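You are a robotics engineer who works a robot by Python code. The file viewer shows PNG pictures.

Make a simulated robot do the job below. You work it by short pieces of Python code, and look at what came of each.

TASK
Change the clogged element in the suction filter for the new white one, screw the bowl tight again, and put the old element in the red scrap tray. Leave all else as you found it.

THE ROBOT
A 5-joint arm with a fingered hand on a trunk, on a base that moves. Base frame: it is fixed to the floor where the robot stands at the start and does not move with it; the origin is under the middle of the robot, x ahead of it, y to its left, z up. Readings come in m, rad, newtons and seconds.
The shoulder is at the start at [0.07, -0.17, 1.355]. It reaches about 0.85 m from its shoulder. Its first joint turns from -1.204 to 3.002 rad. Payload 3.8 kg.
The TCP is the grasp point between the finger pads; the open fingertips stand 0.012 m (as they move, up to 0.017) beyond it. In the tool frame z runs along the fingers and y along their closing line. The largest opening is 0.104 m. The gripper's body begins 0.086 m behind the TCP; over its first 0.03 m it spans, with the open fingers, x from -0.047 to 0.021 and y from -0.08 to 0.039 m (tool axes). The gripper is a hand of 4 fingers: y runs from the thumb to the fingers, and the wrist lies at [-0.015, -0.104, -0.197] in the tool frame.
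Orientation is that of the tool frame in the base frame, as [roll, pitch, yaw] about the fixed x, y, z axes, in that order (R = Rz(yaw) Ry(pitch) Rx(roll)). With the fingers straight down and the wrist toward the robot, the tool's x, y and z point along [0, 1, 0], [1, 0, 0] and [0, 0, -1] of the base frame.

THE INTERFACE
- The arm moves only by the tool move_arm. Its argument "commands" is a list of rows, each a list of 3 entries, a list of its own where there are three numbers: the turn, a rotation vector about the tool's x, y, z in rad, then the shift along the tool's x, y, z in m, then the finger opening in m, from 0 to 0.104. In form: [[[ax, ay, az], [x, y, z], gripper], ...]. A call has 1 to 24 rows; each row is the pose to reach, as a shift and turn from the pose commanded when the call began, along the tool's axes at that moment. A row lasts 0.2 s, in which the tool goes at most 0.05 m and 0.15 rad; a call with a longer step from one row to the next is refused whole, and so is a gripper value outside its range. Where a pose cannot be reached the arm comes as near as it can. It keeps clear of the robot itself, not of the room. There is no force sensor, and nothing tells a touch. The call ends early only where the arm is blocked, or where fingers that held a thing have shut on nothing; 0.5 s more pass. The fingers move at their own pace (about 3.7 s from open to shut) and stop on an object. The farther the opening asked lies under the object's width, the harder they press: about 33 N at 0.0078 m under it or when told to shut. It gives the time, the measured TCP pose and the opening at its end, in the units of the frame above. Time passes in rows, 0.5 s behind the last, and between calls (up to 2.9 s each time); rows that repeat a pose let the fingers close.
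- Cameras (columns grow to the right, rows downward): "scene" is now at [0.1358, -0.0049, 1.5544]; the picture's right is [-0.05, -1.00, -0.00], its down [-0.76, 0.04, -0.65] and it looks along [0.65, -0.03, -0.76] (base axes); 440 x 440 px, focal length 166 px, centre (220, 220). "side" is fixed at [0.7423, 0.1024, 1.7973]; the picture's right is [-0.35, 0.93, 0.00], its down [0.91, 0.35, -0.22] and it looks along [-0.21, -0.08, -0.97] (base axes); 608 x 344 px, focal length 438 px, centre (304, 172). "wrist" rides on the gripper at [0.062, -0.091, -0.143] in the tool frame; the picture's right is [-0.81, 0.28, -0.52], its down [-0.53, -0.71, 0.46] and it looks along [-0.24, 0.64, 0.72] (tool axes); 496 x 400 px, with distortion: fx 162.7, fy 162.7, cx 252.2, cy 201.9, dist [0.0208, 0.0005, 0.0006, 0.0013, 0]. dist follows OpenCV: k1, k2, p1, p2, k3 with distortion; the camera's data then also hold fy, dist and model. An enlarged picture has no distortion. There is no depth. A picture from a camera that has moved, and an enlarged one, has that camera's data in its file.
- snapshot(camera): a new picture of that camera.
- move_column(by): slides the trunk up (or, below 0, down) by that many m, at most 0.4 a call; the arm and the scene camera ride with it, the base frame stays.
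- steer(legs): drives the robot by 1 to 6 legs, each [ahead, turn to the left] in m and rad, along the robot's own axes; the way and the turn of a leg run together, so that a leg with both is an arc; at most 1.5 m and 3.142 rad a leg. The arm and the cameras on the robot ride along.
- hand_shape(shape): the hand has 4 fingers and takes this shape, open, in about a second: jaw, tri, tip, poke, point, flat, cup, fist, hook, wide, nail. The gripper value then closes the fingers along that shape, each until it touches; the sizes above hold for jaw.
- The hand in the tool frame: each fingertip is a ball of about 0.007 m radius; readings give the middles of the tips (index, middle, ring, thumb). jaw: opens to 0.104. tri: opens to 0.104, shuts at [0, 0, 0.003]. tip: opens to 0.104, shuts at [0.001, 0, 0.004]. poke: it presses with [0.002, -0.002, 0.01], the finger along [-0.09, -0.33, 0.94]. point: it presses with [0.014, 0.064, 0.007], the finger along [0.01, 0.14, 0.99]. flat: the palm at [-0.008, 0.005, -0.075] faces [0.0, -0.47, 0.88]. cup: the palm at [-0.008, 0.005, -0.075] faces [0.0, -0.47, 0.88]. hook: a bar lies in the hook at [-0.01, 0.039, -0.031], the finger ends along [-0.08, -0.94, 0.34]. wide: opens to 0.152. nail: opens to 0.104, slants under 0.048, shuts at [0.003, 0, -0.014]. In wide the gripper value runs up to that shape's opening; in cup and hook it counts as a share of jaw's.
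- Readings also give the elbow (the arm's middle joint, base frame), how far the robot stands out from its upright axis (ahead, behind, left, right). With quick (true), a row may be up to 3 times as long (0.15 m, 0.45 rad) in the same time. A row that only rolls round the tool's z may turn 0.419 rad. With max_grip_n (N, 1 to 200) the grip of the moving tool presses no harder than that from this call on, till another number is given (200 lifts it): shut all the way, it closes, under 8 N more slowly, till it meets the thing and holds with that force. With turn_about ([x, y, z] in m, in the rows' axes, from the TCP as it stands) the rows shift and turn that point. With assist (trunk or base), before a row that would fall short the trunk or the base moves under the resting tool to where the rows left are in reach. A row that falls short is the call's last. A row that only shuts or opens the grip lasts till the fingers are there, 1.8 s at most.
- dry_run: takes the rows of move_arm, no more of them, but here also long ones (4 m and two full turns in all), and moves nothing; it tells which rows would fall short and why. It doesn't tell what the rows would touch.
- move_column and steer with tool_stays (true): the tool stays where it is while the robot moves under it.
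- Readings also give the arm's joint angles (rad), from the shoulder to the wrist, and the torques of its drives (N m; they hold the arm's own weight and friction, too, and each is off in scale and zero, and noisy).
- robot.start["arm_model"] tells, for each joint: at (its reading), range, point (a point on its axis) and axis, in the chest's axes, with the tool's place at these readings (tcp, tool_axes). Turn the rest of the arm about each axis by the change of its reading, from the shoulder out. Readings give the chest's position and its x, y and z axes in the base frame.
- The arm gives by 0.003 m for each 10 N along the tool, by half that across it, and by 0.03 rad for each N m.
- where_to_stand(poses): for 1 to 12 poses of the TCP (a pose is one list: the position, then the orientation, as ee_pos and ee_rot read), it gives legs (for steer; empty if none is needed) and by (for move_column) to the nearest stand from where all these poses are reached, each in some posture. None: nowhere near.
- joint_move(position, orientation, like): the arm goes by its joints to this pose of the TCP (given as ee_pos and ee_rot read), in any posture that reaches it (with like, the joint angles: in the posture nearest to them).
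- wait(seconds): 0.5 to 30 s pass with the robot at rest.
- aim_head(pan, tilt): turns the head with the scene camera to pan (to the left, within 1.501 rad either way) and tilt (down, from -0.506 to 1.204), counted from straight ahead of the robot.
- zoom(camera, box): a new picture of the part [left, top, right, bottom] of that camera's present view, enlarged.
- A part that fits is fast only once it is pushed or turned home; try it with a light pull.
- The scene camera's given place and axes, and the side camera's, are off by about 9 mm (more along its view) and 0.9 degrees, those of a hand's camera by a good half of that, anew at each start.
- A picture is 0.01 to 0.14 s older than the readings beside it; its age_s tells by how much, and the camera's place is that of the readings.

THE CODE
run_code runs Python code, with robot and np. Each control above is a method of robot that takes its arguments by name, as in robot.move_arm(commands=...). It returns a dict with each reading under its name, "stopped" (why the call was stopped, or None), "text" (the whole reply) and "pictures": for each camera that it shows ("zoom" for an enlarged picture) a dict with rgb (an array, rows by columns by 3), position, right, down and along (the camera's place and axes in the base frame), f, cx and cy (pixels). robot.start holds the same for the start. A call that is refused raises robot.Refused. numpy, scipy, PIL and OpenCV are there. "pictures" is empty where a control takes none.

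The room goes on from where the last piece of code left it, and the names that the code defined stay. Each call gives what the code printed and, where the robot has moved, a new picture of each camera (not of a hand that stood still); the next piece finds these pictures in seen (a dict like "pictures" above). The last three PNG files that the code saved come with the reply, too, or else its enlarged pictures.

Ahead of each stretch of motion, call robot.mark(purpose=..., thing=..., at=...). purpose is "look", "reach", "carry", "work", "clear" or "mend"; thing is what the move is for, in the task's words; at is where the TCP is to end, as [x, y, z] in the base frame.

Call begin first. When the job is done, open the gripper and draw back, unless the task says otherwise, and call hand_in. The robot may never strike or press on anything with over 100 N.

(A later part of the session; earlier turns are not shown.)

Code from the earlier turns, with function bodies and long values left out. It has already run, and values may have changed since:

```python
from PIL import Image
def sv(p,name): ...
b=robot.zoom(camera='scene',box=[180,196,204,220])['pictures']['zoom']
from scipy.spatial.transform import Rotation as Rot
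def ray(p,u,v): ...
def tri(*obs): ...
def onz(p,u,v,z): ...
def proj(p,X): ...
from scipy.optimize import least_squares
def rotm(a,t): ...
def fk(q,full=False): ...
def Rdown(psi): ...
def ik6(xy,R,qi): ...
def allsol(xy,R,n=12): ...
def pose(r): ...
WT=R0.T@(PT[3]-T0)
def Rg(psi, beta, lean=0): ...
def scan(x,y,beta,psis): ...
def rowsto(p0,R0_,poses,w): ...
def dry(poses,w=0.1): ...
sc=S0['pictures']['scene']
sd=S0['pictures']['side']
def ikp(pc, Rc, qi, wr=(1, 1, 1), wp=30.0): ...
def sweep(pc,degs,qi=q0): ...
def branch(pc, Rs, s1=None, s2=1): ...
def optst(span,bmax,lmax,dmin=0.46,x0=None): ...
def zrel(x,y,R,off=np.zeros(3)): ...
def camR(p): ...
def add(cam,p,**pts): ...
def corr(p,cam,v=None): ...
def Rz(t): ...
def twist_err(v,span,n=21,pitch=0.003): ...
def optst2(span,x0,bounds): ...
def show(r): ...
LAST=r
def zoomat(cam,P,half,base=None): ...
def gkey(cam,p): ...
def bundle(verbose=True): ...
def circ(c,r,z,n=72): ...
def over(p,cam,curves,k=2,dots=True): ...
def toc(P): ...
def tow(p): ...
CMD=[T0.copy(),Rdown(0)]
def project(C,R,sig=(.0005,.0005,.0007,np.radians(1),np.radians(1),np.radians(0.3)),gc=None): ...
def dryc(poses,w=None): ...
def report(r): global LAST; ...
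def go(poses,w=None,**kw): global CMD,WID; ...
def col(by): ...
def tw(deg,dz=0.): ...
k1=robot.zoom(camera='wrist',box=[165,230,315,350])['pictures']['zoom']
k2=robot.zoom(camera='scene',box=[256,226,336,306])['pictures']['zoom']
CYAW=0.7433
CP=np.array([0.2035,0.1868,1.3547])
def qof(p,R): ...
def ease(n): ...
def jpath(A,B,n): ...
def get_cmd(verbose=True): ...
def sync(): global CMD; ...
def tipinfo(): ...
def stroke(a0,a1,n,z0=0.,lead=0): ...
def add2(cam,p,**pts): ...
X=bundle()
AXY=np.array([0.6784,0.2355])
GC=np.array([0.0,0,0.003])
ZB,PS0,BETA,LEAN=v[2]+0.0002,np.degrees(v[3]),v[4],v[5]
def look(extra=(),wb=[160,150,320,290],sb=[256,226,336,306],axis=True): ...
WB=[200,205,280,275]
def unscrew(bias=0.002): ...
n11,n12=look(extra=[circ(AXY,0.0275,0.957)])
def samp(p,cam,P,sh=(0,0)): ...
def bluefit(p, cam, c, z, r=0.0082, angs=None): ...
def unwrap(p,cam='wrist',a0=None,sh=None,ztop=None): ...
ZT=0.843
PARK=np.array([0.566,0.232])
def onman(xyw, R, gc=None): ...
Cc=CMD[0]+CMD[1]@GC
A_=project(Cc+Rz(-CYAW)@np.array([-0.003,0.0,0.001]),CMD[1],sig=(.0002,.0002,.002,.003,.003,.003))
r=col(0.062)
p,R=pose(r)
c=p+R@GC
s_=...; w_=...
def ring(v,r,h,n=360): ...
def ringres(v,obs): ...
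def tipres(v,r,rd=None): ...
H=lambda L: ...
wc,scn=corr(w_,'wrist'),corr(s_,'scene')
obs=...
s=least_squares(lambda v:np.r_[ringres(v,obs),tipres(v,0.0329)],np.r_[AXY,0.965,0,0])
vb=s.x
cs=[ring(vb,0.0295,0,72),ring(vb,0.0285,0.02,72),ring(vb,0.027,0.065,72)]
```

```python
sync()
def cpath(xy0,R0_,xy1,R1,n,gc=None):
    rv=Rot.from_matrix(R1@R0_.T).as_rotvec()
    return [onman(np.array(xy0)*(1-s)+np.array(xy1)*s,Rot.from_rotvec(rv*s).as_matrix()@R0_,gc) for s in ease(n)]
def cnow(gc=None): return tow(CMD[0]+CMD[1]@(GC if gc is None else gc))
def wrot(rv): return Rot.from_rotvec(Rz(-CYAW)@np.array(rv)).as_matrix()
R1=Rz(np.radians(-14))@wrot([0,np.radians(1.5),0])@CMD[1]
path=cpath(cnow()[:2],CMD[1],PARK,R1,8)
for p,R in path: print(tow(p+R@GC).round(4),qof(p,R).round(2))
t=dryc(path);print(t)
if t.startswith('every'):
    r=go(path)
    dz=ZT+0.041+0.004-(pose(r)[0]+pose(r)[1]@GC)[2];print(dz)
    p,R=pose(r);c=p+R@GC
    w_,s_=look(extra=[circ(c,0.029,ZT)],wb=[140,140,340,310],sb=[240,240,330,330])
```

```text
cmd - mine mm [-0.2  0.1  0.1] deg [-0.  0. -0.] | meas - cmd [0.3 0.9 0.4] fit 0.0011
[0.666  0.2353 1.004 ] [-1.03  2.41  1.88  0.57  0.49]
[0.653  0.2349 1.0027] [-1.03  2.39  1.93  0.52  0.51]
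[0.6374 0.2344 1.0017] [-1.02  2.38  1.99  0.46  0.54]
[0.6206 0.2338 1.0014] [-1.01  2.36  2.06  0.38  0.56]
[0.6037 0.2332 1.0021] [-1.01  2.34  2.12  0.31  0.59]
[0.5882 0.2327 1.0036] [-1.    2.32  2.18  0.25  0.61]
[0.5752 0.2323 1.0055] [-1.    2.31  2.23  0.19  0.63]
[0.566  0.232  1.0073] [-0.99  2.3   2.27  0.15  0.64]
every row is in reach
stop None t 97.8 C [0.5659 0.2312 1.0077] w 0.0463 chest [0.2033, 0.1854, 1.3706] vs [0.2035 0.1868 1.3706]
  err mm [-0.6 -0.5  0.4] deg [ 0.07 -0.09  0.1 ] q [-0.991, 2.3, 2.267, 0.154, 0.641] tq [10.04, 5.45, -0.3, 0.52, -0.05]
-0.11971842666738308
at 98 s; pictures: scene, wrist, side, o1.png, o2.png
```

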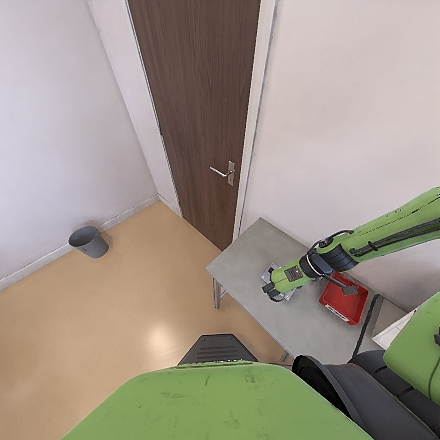

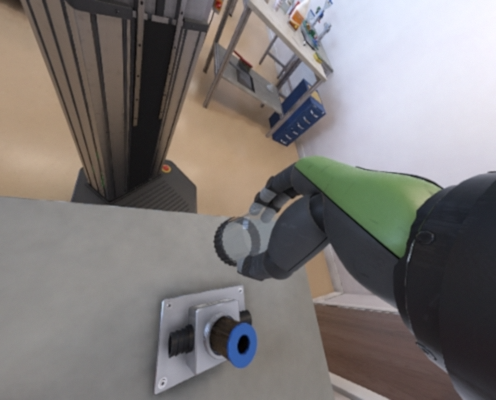

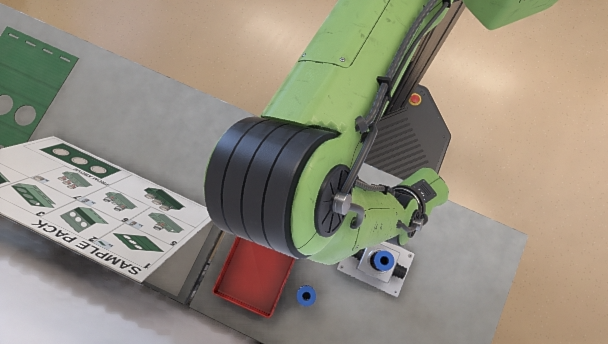

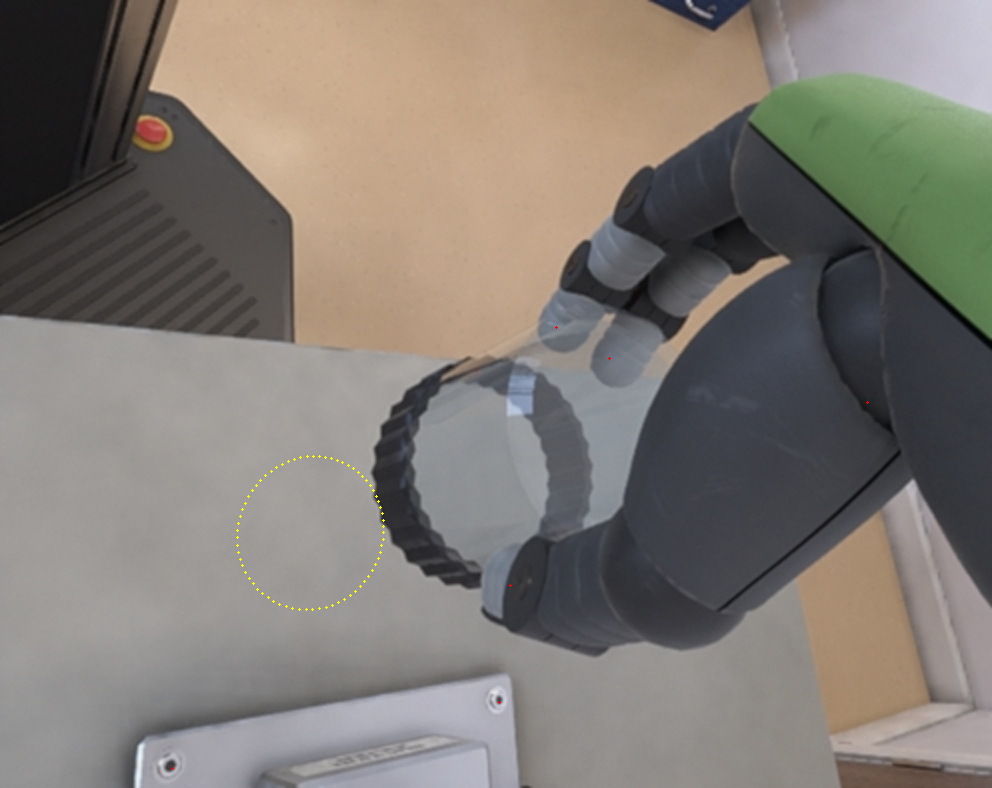

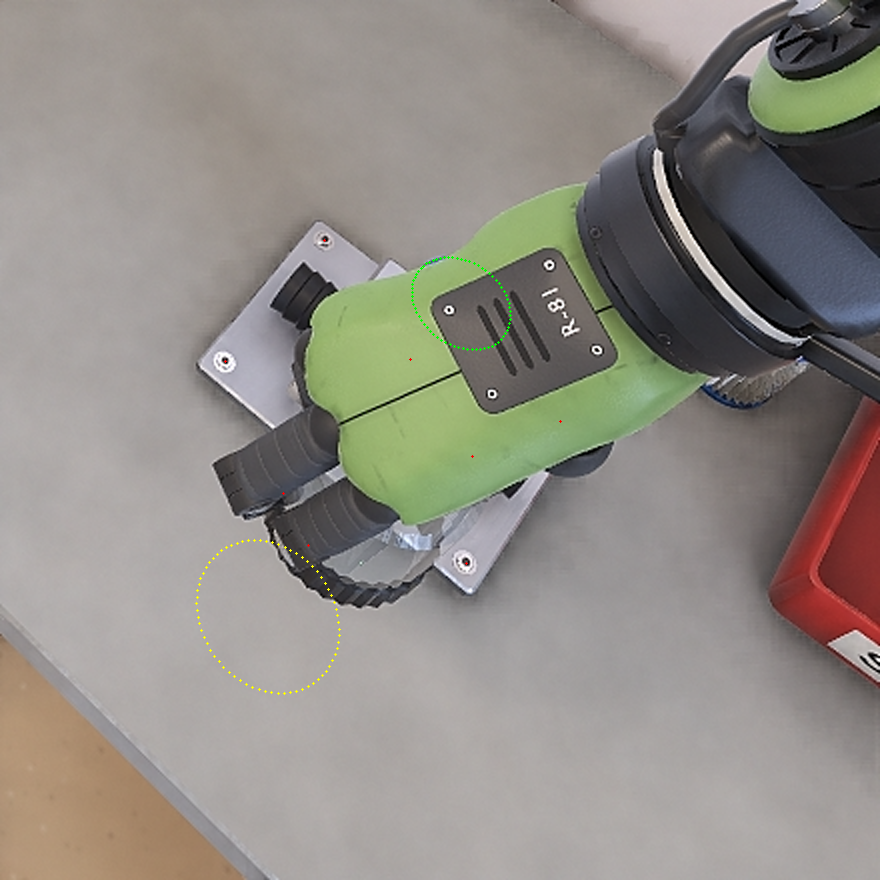

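```python
q1_=robot.zoom(camera='wrist',box=WB)['pictures']['zoom']
r=col(-0.1228);print(r['fingertips'])
q2_=robot.zoom(camera='wrist',box=WB)['pictures']['zoom']
p,R=pose(r);c=p+R@GC
w_,s_=look(extra=[circ(c,0.029,ZT)],wb=[160,150,320,290],sb=[260,260,320,320])
Image.fromarray(np.hstack([q1_['rgb'],q2_['rgb']]).astype(np.uint8)).save('o1.png')
```

```text
stop None t 99.8 C [0.5662 0.2329 0.8844] w 0.0459 chest [0.2032, 0.1869, 1.2484] vs [0.2035 0.1868 1.2478]
  err mm [ 0.7  0.5 -0.1] deg [0.23 0.   0.23] q [-0.993, 2.3, 2.265, 0.157, 0.639] tq [9.12, 5.31, -0.52, 0.35, -0.05]
[[0.0087, 0.0295, 0.0037], [-0.0083, 0.0303, 0.0039], [-0.0253, -0.0034, -0.0654], [-0.0017, -0.0352, 0.003]]
at 100 s; pictures: scene, wrist, side, o2.png, o1.png
```

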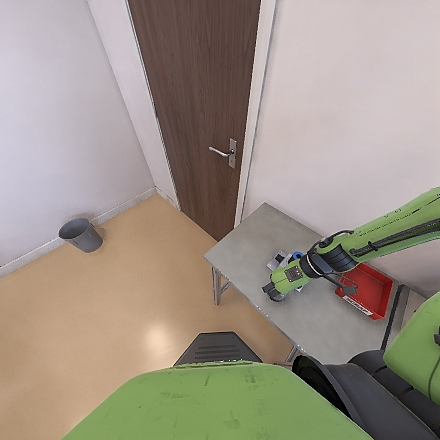

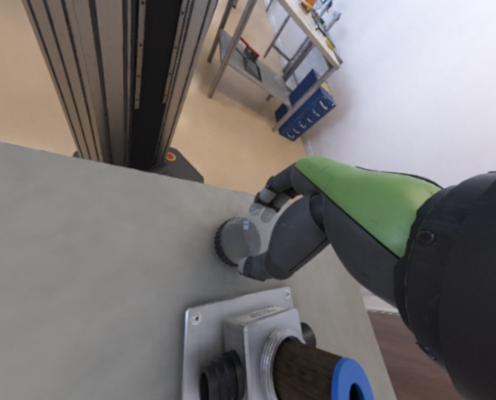

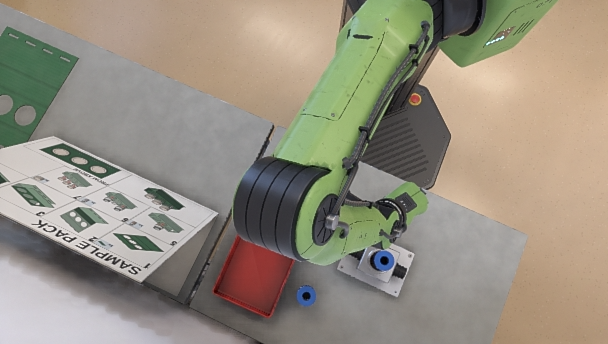

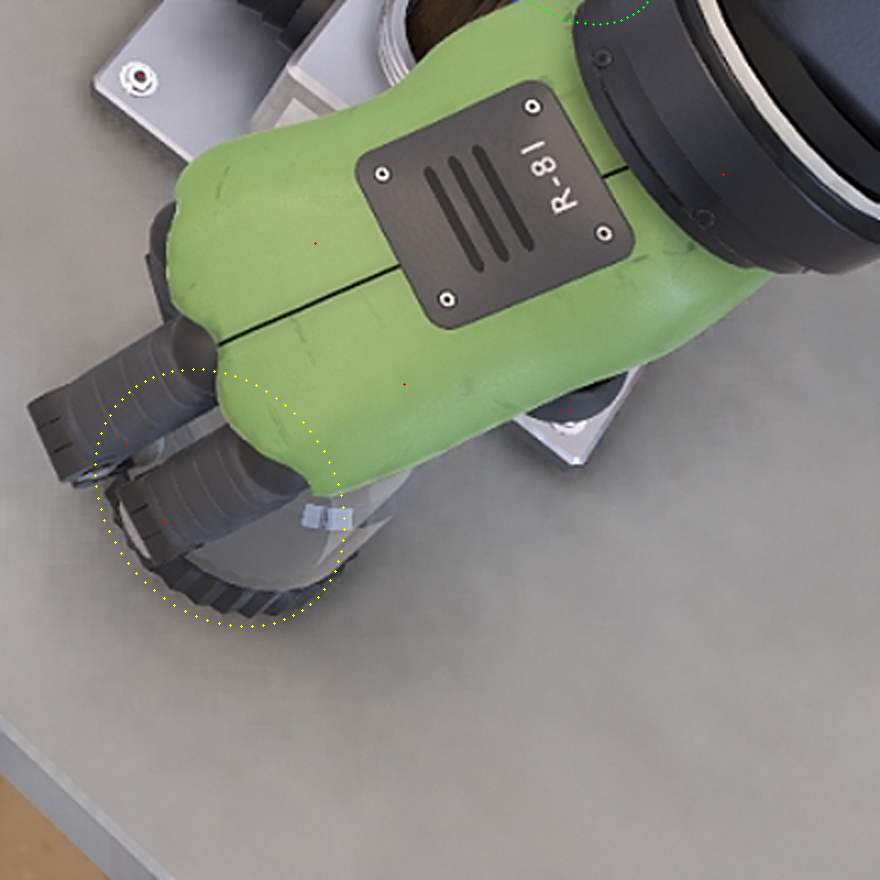

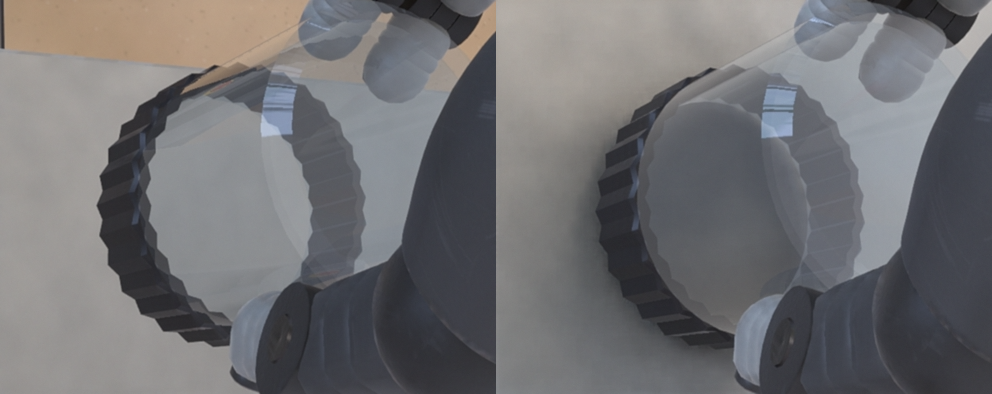

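```python
robot.mark(purpose='clear',thing='bowl',at=[0.566,0.232,0.985])
sync();PARKCMD=(CMD[0].copy(),CMD[1].copy(),CP.copy())
r=go([tuple(CMD)],0.07)
q3_=robot.zoom(camera='wrist',box=WB)['pictures']['zoom'];RPARK=r
Image.fromarray(np.hstack([q2_['rgb'],q3_['rgb']]).astype(np.uint8)).save('o3.png')
print(r['fingertips'])
if r['width']>0.062:
    r=col(0.097)
    w_,s_=look(extra=[circ([0.568,0.231],0.029,ZT)],wb=[140,180,300,400],sb=[256,250,320,314])
```

```text
cmd - mine mm [0.7 0.2 0.7] deg [ 0.02  0.   -0.01] | meas - cmd [-0.   0.3 -0.8] fit 0.001
stop None t 101.1 C [0.5665 0.2329 0.8841] w 0.0708 chest [0.2034, 0.1871, 1.2484] vs [0.2035 0.1868 1.2478]
  err mm [ 0.2  0.1 -1.1] deg [0.21 0.   0.23] q [-0.993, 2.299, 2.265, 0.157, 0.637] tq [9.56, 6.12, -0.32, 0.4, 0.0]
[[0.0093, 0.0425, 0.0037], [-0.0091, 0.0413, 0.0048], [-0.0242, -0.0063, -0.0556], [-0.0002, -0.0445, 0.0032]]
stop None t 102.8 C [0.5665 0.2334 0.9821] w 0.0708 chest [0.2039, 0.1868, 1.3439] vs [0.2035 0.1868 1.3448]
  err mm [ 0.6  0.5 -0.1] deg [0.2  0.06 0.23] q [-0.991, 2.302, 2.265, 0.157, 0.641] tq [9.95, 6.26, -0.02, 0.48, 0.06]
at 103 s; pictures: scene, wrist, side, o3.png, o1.png, o2.png
```

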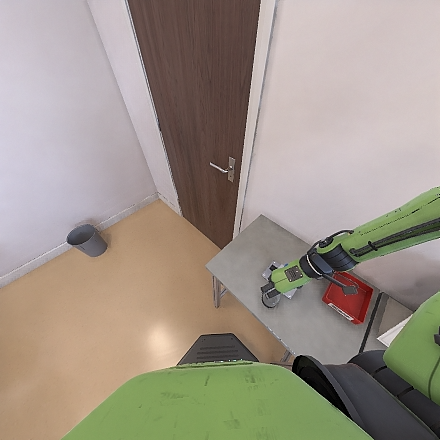

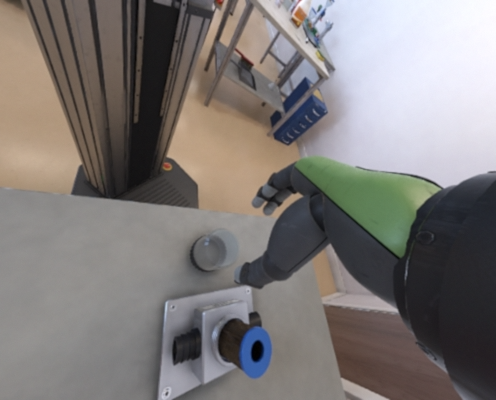

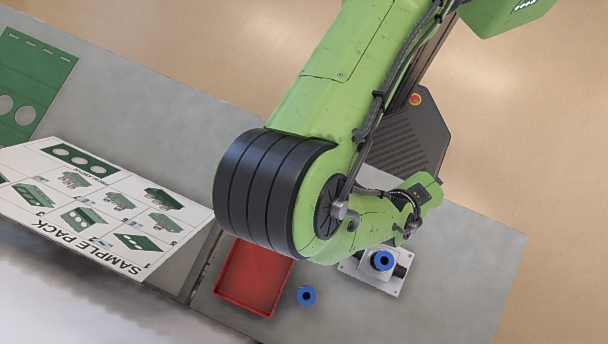

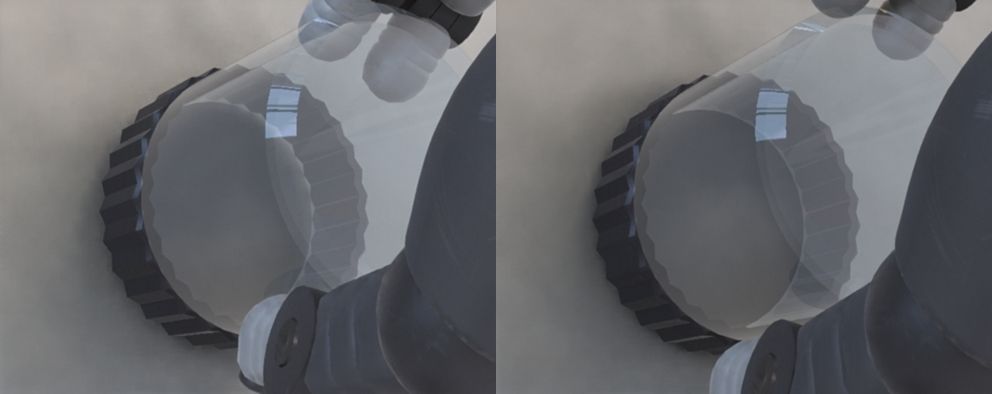

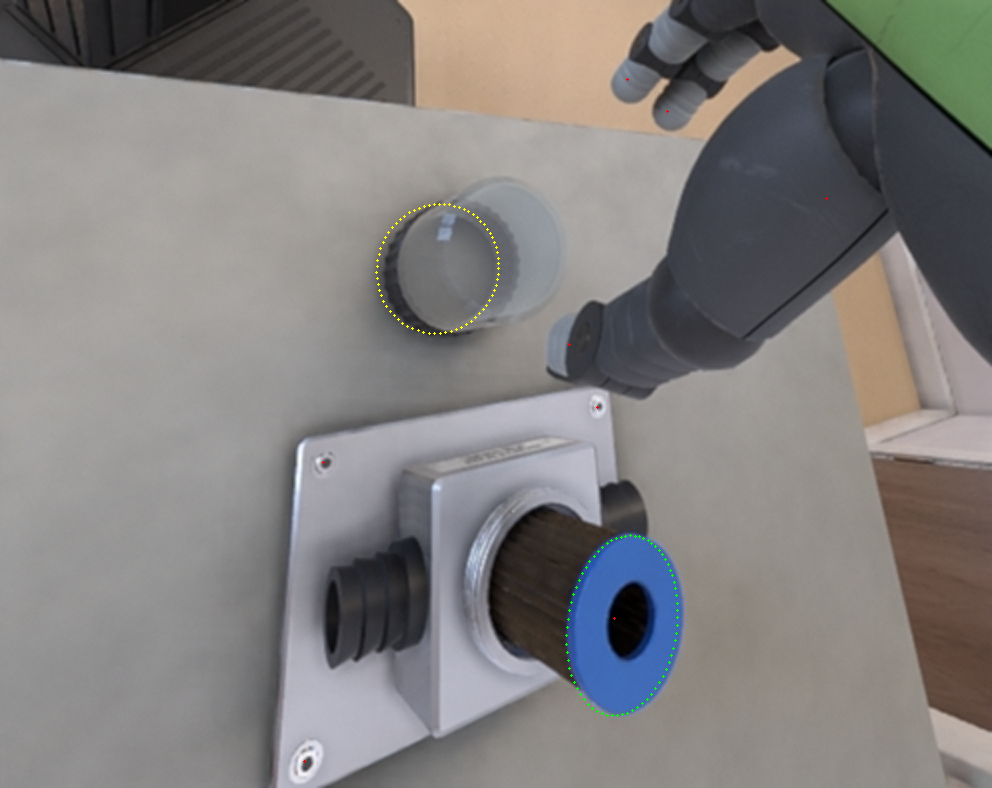

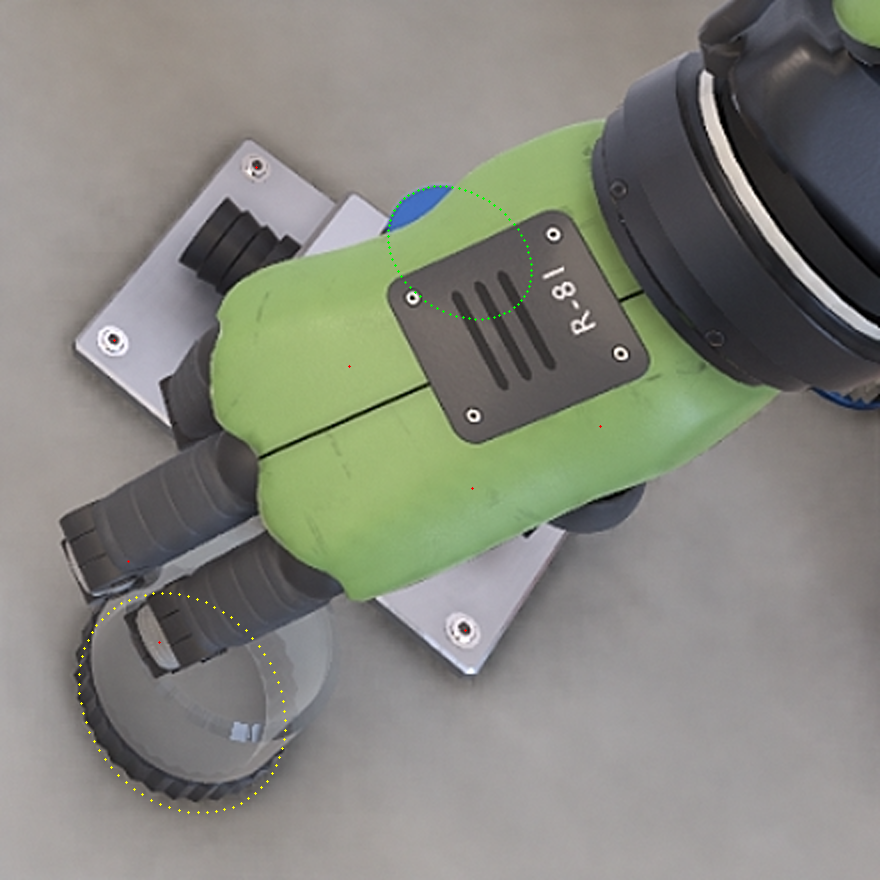

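```python
robot.mark(purpose='reach',thing='clogged element',at=[*AXY.tolist(),0.936])
sync();GE=np.array([0.0,-0.002,0.003])
RE=Rdown(np.radians(50))
path=cpath(cnow(GE)[:2],CMD[1],AXY,RE,9,GE)
for p,R in path: print(tow(p+R@GE).round(4),qof(p,R).round(2))
t=dryc(path);print(t)
if t.startswith('every') and min(tow(p)[2] for p,R in path)>0.972:
    r=go(path,0.062)
    bw_s=robot.zoom(camera='scene',box=[252,256,312,316])['pictures']['zoom']
    bw_d=robot.zoom(camera='side',box=[350,180,470,290])['pictures']['zoom']
    r=col(0.933-cnow(GE)[2]);print(r['fingertips']);tipinfo()
    w_,s_=look()
```

```text
cmd - mine mm [-0.5  0.1  0.3] deg [-0.02 -0.    0.01] | meas - cmd [ 1.1  0.4 -0.4] fit 0.0013
[0.5757 0.2316 0.9808] [-0.99  2.27  2.25  0.15  0.68]
[0.5869 0.2321 0.9793] [-0.98  2.23  2.23  0.15  0.74]
[0.6004 0.2326 0.9783] [-0.96  2.18  2.2   0.15  0.82]
[0.6153 0.2331 0.9778] [-0.95  2.13  2.17  0.13  0.9 ]
[0.6307 0.2337 0.978 ] [-0.93  2.09  2.15  0.12  0.99]
[0.6456 0.2343 0.9786] [-0.91  2.05  2.13  0.09  1.08]
[0.6591 0.2348 0.9796] [-0.9   2.03  2.11  0.06  1.17]
[0.6703 0.2352 0.9806] [-0.89  2.01  2.1   0.04  1.25]
[0.6784 0.2355 0.9815] [-0.88  2.    2.09  0.02  1.3 ]
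every row is in reach
stop None t 105.1 C [0.6784 0.2357 0.9796] w 0.0616 chest [0.2036, 0.1867, 1.3442] vs [0.2035 0.1868 1.3448]
  err mm [-1.2 -1.4 -1.9] deg [ 0.1   0.07 -0.09] q [-0.88, 2.0, 2.084, 0.019, 1.302] tq [7.97, 8.86, -1.23, 0.23, 0.03]
stop None t 106.0 C [0.6798 0.2369 0.931 ] w 0.0616 chest [0.2042, 0.1867, 1.2945] vs [0.2035 0.1868 1.2963]
  err mm [ 0.7 -1.4 -2. ] deg [0.1  0.07 0.02] q [-0.878, 2.004, 2.084, 0.021, 1.304] tq [8.93, 8.94, -0.71, 0.09, -0.01]
[[0.0087, 0.0382, 0.0036], [-0.009, 0.0384, 0.0039], [-0.0259, -0.0071, -0.0543], [-0.0009, -0.0392, 0.0023]]
    i rad 0.0402 ang 103.0 z 0.9304;    m rad 0.0411 ang 77.9 z 0.9301;    t rad 0.0379 ang -83.8 z 0.9317;
at 106 s; pictures: scene, wrist, side, o1.png, o2.png
```

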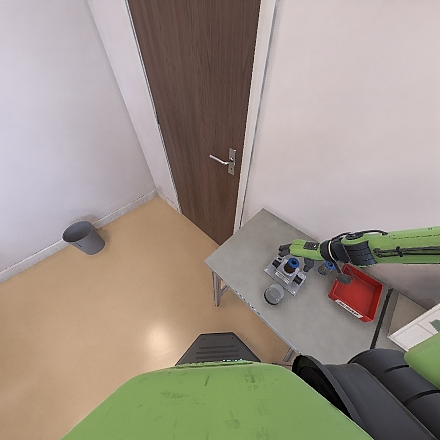

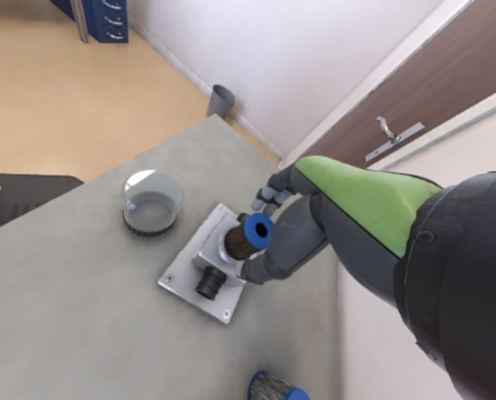

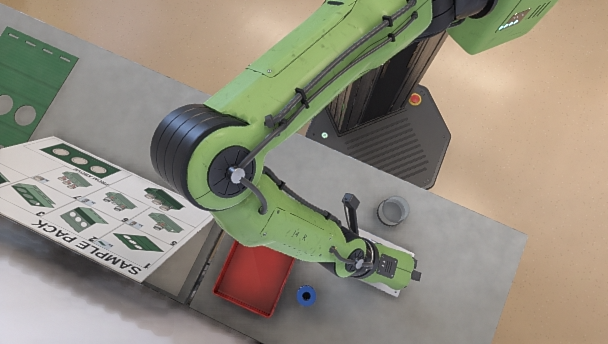

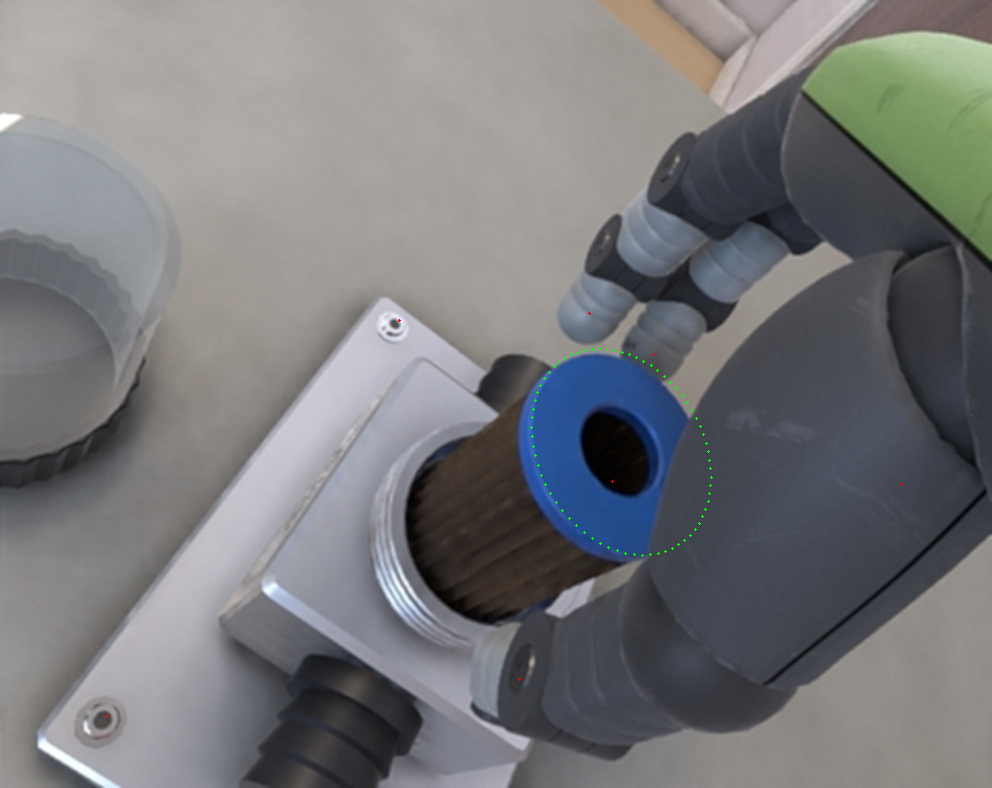

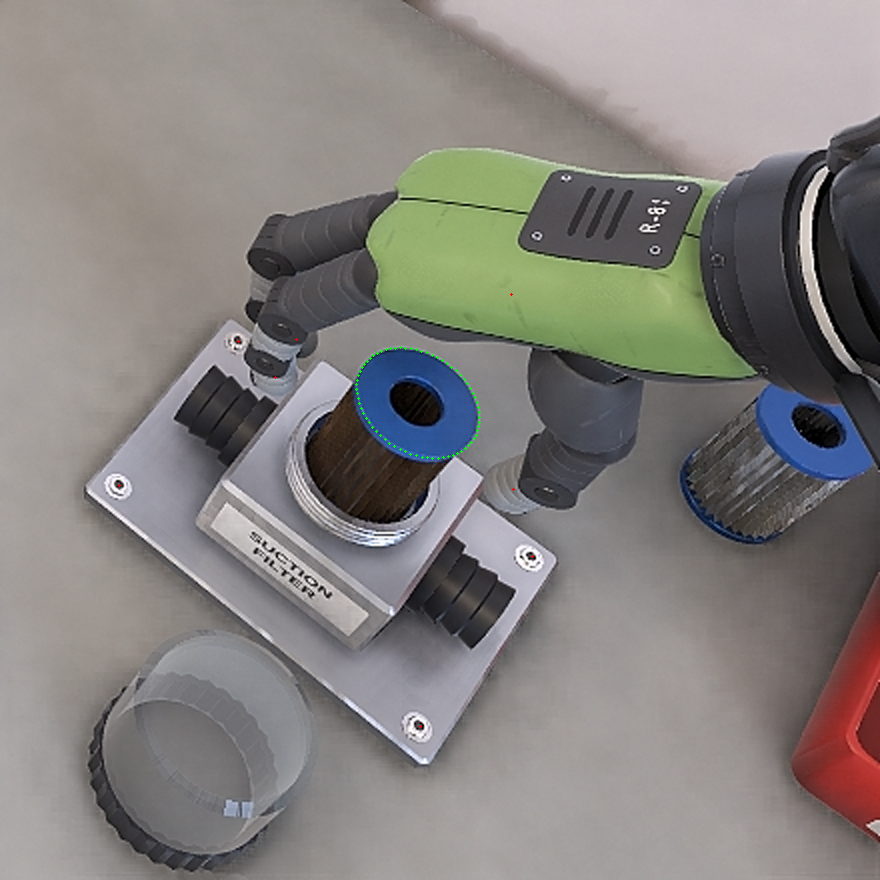

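```python
sync()
r=go([tuple(CMD)],0.02,max_grip_n=22);print(r['fingertips']);tipinfo();ROLD=r
WB2=[195,195,295,280];SB2=[272,244,316,288]
old_w=robot.zoom(camera='wrist',box=WB2)['pictures']['zoom'];old_s=robot.zoom(camera='scene',box=SB2)['pictures']['zoom']
robot.mark(purpose='work',thing='clogged element (pull off its seat)',at=[*AXY.tolist(),0.952])
r=col(0.016);print(r['fingertips']);tipinfo()
w_,s_=look(wb=WB2,sb=SB2)
Image.fromarray(np.hstack([old_w['rgb'],w_['rgb']]).astype(np.uint8)).save('o1.png')
```

```text
cmd - mine mm [-0.6 -0.7 -1. ] deg [-0.01  0.01 -0.01] | meas - cmd [ 1.3 -0.8 -1. ] fit 0.001
stop None t 107.5 C [0.6785 0.2362 0.9321] w 0.0262 chest [0.2027, 0.1874, 1.2965] vs [0.2035 0.1868 1.2963]
  err mm [-0.1 -0.4  0.1] deg [0.11 0.06 0.03] q [-0.88, 2.0, 2.084, 0.019, 1.3] tq [8.51, 8.62, -0.72, 0.25, 0.04]
[[0.009, 0.0214, 0.0037], [-0.0102, 0.0199, 0.0038], [-0.0259, -0.0069, -0.0607], [0.0008, -0.0237, 0.0025]]
    i rad 0.0238 ang 114.5 z 0.9314;    m rad 0.0230 ang 66.0 z 0.9313;    t rad 0.0230 ang -89.1 z 0.9326;
stop None t 108.4 C [0.6795 0.2373 0.9473] w 0.0263 chest [0.2025, 0.1871, 1.3131] vs [0.2035 0.1868 1.3123]
  err mm [ 1.4 -0.3 -0.7] deg [0.15 0.02 0.03] q [-0.88, 1.998, 2.082, 0.023, 1.299] tq [8.78, 9.09, -0.88, 0.18, 0.05]
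[[0.0089, 0.0204, 0.0038], [-0.0102, 0.0199, 0.0038], [-0.025, -0.0048, -0.065], [0.0008, -0.0237, 0.0025]]
    i rad 0.0235 ang 111.8 z 0.9466;    m rad 0.0245 ang 64.9 z 0.9465;    t rad 0.0220 ang -86.4 z 0.9478;
at 108 s; pictures: scene, wrist, side, o2.png, o1.png
```

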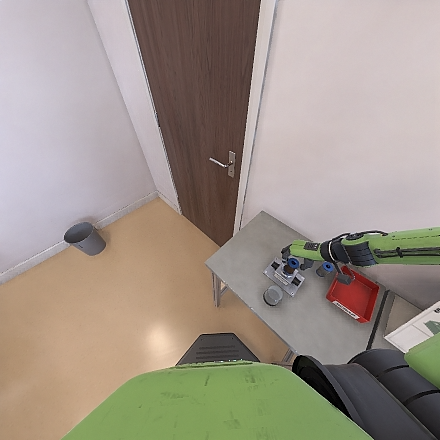

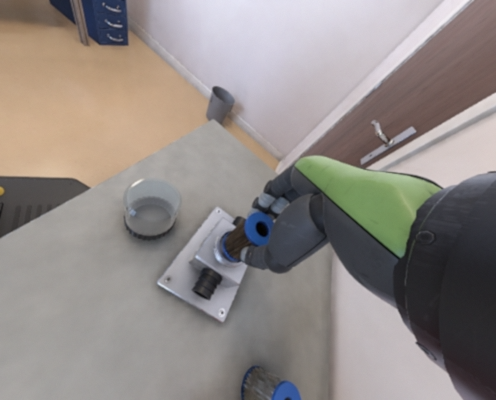

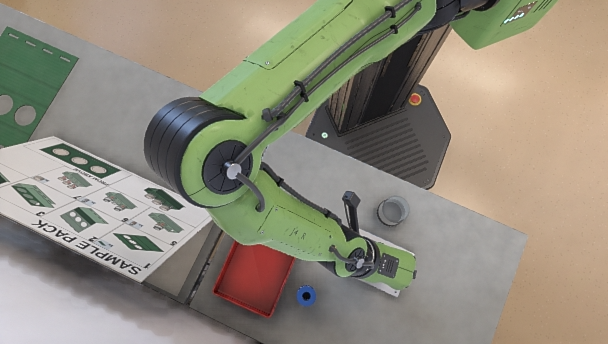

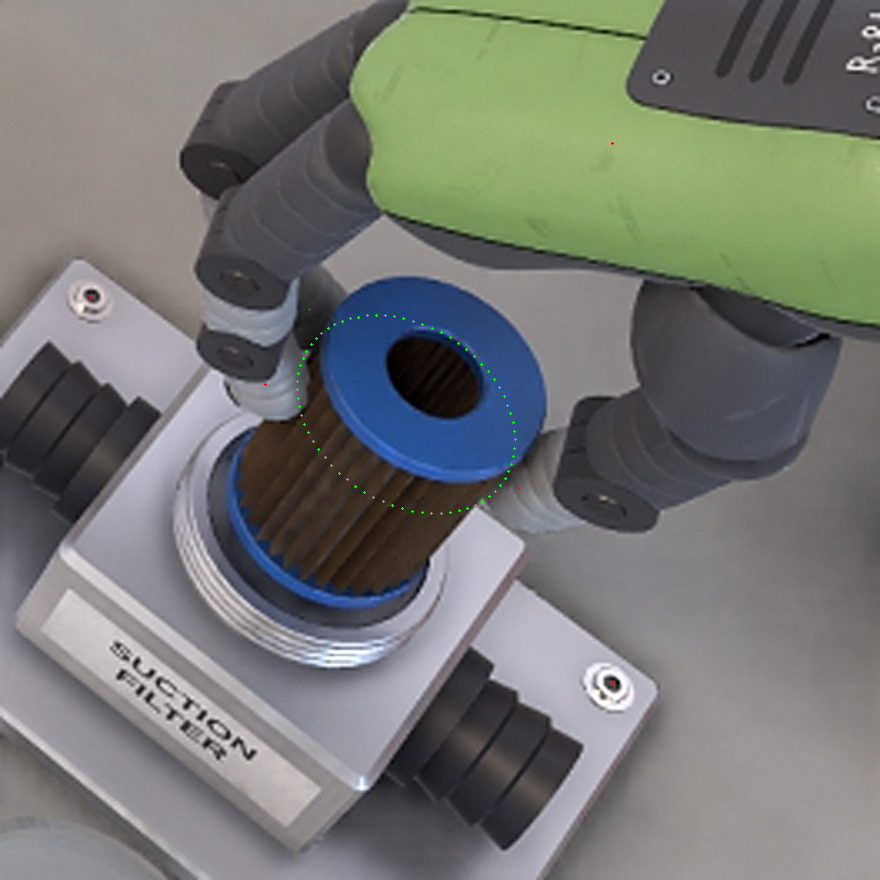

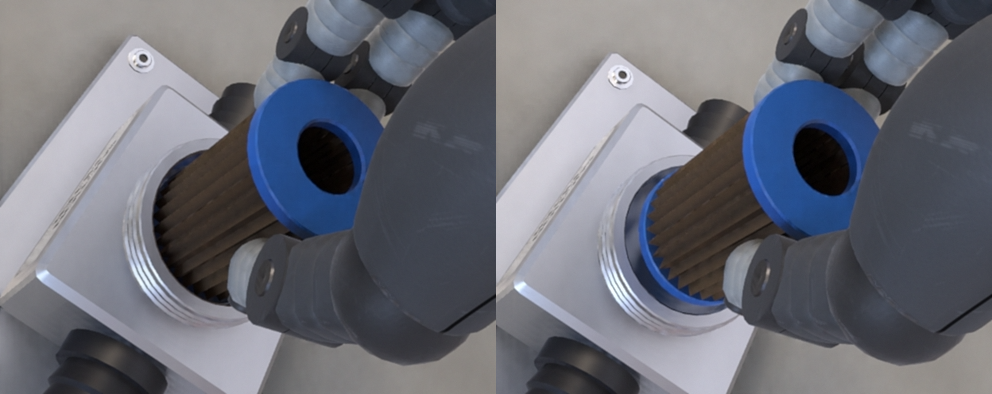

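```python
TRAY=np.array([0.770,0.008])
robot.mark(purpose='carry',thing='clogged element',at=[*TRAY.tolist(),0.891])
sync()
path=cpath(cnow(GE)[:2],CMD[1],TRAY,Rdown(np.radians(44)),12,GE)
for p,R in path: print((tow(p+R@GE)+[0,0,0.085-0.0415]).round(4),qof(p,R).round(2))
t=dryc(path);print(t)
if t.startswith('every'):
    r=col(0.085);sync()
    seat_w=robot.zoom(camera='wrist',box=[150,215,260,305])['pictures']['zoom']
    r=go(path);print(r['fingertips'])
    seat_s=robot.zoom(camera='scene',box=[256,260,302,306])['pictures']['zoom']
    seat_d=robot.zoom(camera='side',box=[326,222,426,302])['pictures']['zoom']
```

```text
cmd - mine mm [ 0.5 -0.4 -0.1] deg [-0.01 -0.    0.02] | meas - cmd [ 0.9  0.1 -0.5] fit 0.0015
[0.6837 0.223  0.9804] [-0.9   1.96  2.05  0.04  1.26]
[0.69   0.2074 0.9668] [-0.93  1.92  2.01  0.07  1.22]
[0.6975 0.1886 0.9525] [-0.95  1.87  1.95  0.11  1.17]
[0.706  0.1675 0.9388] [-0.98  1.82  1.89  0.17  1.12]
[0.7151 0.1448 0.9267] [-1.    1.78  1.81  0.23  1.08]
[0.7245 0.1213 0.9167] [-1.01  1.74  1.74  0.29  1.05]
[0.7339 0.0978 0.9092] [-1.03  1.7   1.66  0.36  1.02]
[0.743  0.0752 0.9042] [-1.04  1.67  1.59  0.43  1.  ]
[0.7515 0.054  0.9016] [-1.05  1.65  1.52  0.49  0.98]
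[0.7591 0.0353 0.9008] [-1.05  1.63  1.46  0.55  0.97]
[0.7653 0.0197 0.9013] [-1.05  1.62  1.4   0.6   0.96]
[0.77   0.008  0.9025] [-1.06  1.61  1.36  0.64  0.96]
every row is in reach
stop None t 110.0 C [0.6787 0.2372 1.0341] w 0.0263 chest [0.2035, 0.1865, 1.3976] vs [0.2035 0.1868 1.3973]
  err mm [0.2 0.6 1.3] deg [0.16 0.03 0.01] q [-0.88, 2.0, 2.084, 0.019, 1.3] tq [8.79, 9.13, -0.79, 0.18, 0.05]
cmd - mine mm [-0.1  0.1  0. ] deg [-0. -0. -0.] | meas - cmd [0.3 0.5 1.2] fit 0.0013
stop None t 113.0 C [0.7716 0.0097 0.9442] w 0.0263 chest [0.203, 0.1868, 1.3973] vs [0.2035 0.1868 1.3973]
  err mm [ 0.9 -1.2  0.2] deg [ 0.02 -0.11  0.23] q [-1.056, 1.613, 1.358, 0.646, 0.956] tq [3.55, 9.97, -2.44, 0.26, 0.03]
[[0.0089, 0.0204, 0.0038], [-0.0102, 0.0199, 0.0038], [-0.0256, -0.0038, -0.0659], [0.0008, -0.0237, 0.0025]]
at 113 s; pictures: scene, wrist, side, 228_zoom.png, 230_zoom.png, 231_zoom.png
```

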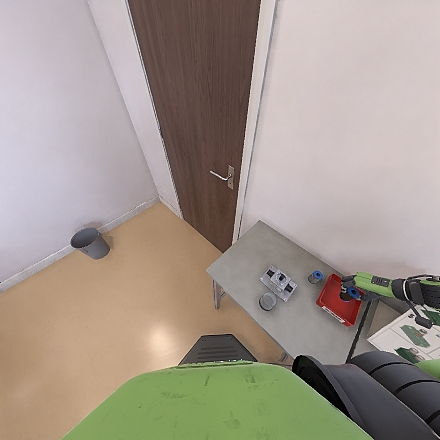

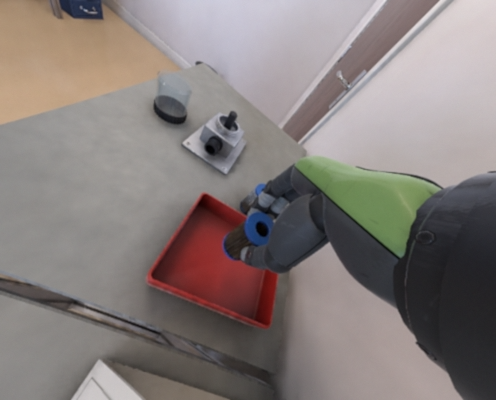

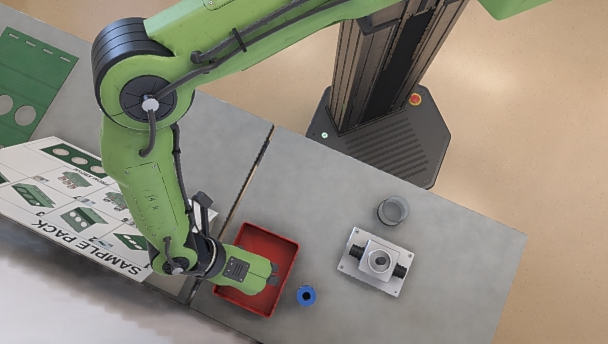

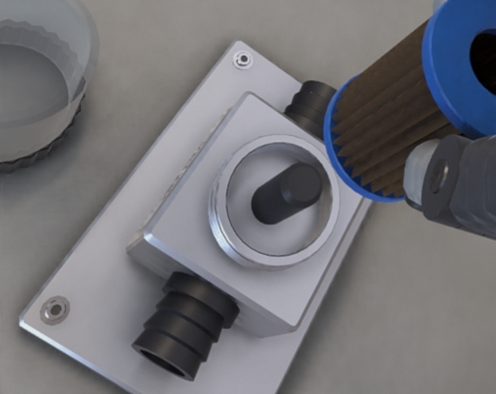

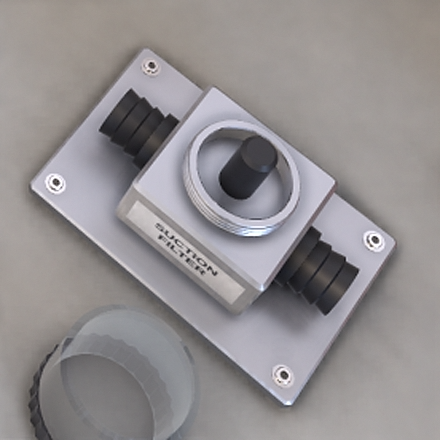

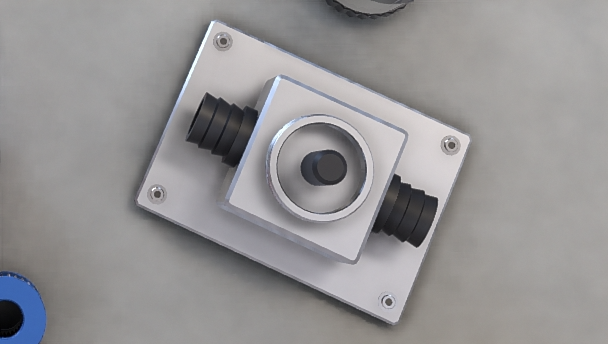

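```python
dimg=np.abs(np.asarray(seen['side']['rgb']).astype(float)-np.asarray(sd['rgb']).astype(float)).mean(-1)
print('board region change',dimg[150:250,0:90].mean(),'ref',dimg[280:340,440:500].mean())
print('board corner',tri((corr(sc,'scene'),237,166),(corr(sd,'side'),143,282)))
sync()
TRAY=np.array([0.762,0.012])
path=cpath(cnow(GE)[:2],CMD[1],TRAY,Rdown(np.radians(12)),6,GE)
for p,R in path: print((tow(p+R@GE)-[0,0,0.0415]).round(4),tow(p+R@WT).round(3),qof(p,R).round(2))
t=dryc(path);print(t)
if t.startswith('every') and tow(path[-1][0]+path[-1][1]@GE)[2]-0.0415>0.85:
    r=go(path)
    t1=robot.zoom(camera='wrist',box=WB2)['pictures']['zoom']
    p,R=pose(r);zb=0.5*((p+R@GE)[2]+cnow(GE)[2])-0.0415
    r=col(0.8455-zb);print(r['fingertips'])
    w_,s_=look(wb=WB2,sb=[305,255,385,335],axis=False)
    Image.fromarray(np.hstack([t1['rgb'],w_['rgb']]).astype(np.uint8)).save('o1.png')
```

```text
board region change 6.623185185185185 ref 3.627314814814815
board corner (array([ 0.8488, -0.1259,  1.1025]), [0.0023, 0.0023])
cmd - mine mm [-0.   0.1  0.2] deg [ 0.    0.01 -0.01] | meas - cmd [ 0.9 -1.3  0.1] fit 0.0014
[0.769  0.0086 0.8972] [ 0.771 -0.095  1.139] [-1.04  1.58  1.38  0.59  0.99]
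[0.7676 0.0092 0.8897] [ 0.759 -0.094  1.131] [-1.02  1.55  1.41  0.51  1.04]
[0.766  0.01   0.8812] [ 0.746 -0.092  1.123] [-1.    1.5   1.45  0.41  1.1 ]
[0.7643 0.0108 0.8733] [ 0.733 -0.088  1.115] [-0.98  1.46  1.48  0.31  1.15]
[0.763  0.0115 0.8669] [ 0.722 -0.084  1.109] [-0.97  1.42  1.51  0.22  1.2 ]
[0.762  0.012  0.8629] [ 0.715 -0.08   1.105] [-0.96  1.4   1.54  0.16  1.23]
every row is in reach
stop None t 114.6 C [0.7627 0.0137 0.9043] w 0.0267 chest [0.2032, 0.187, 1.398] vs [0.2035 0.1868 1.3973]
  err mm [-0.3  0.4 -0.1] deg [-0.03 -0.16  0.08] q [-0.955, 1.391, 1.536, 0.164, 1.222] tq [2.51, 10.31, -1.25, 0.11, -0.04]
stop None t 115.5 C [0.7617 0.014  0.8874] w 0.0268 chest [0.2036, 0.187, 1.3794] vs [0.2035 0.1868 1.3799]
  err mm [-0.8  1.3  0.4] deg [ 0.06 -0.02  0.2 ] q [-0.956, 1.396, 1.534, 0.168, 1.225] tq [1.26, 9.52, -1.32, 0.09, -0.03]
[[0.0086, 0.0198, 0.0034], [-0.0095, 0.0189, 0.0027], [-0.0256, -0.0038, -0.0659], [-0.0015, -0.0242, 0.0028]]
at 116 s; pictures: scene, wrist, side, o2.png, o1.png
```

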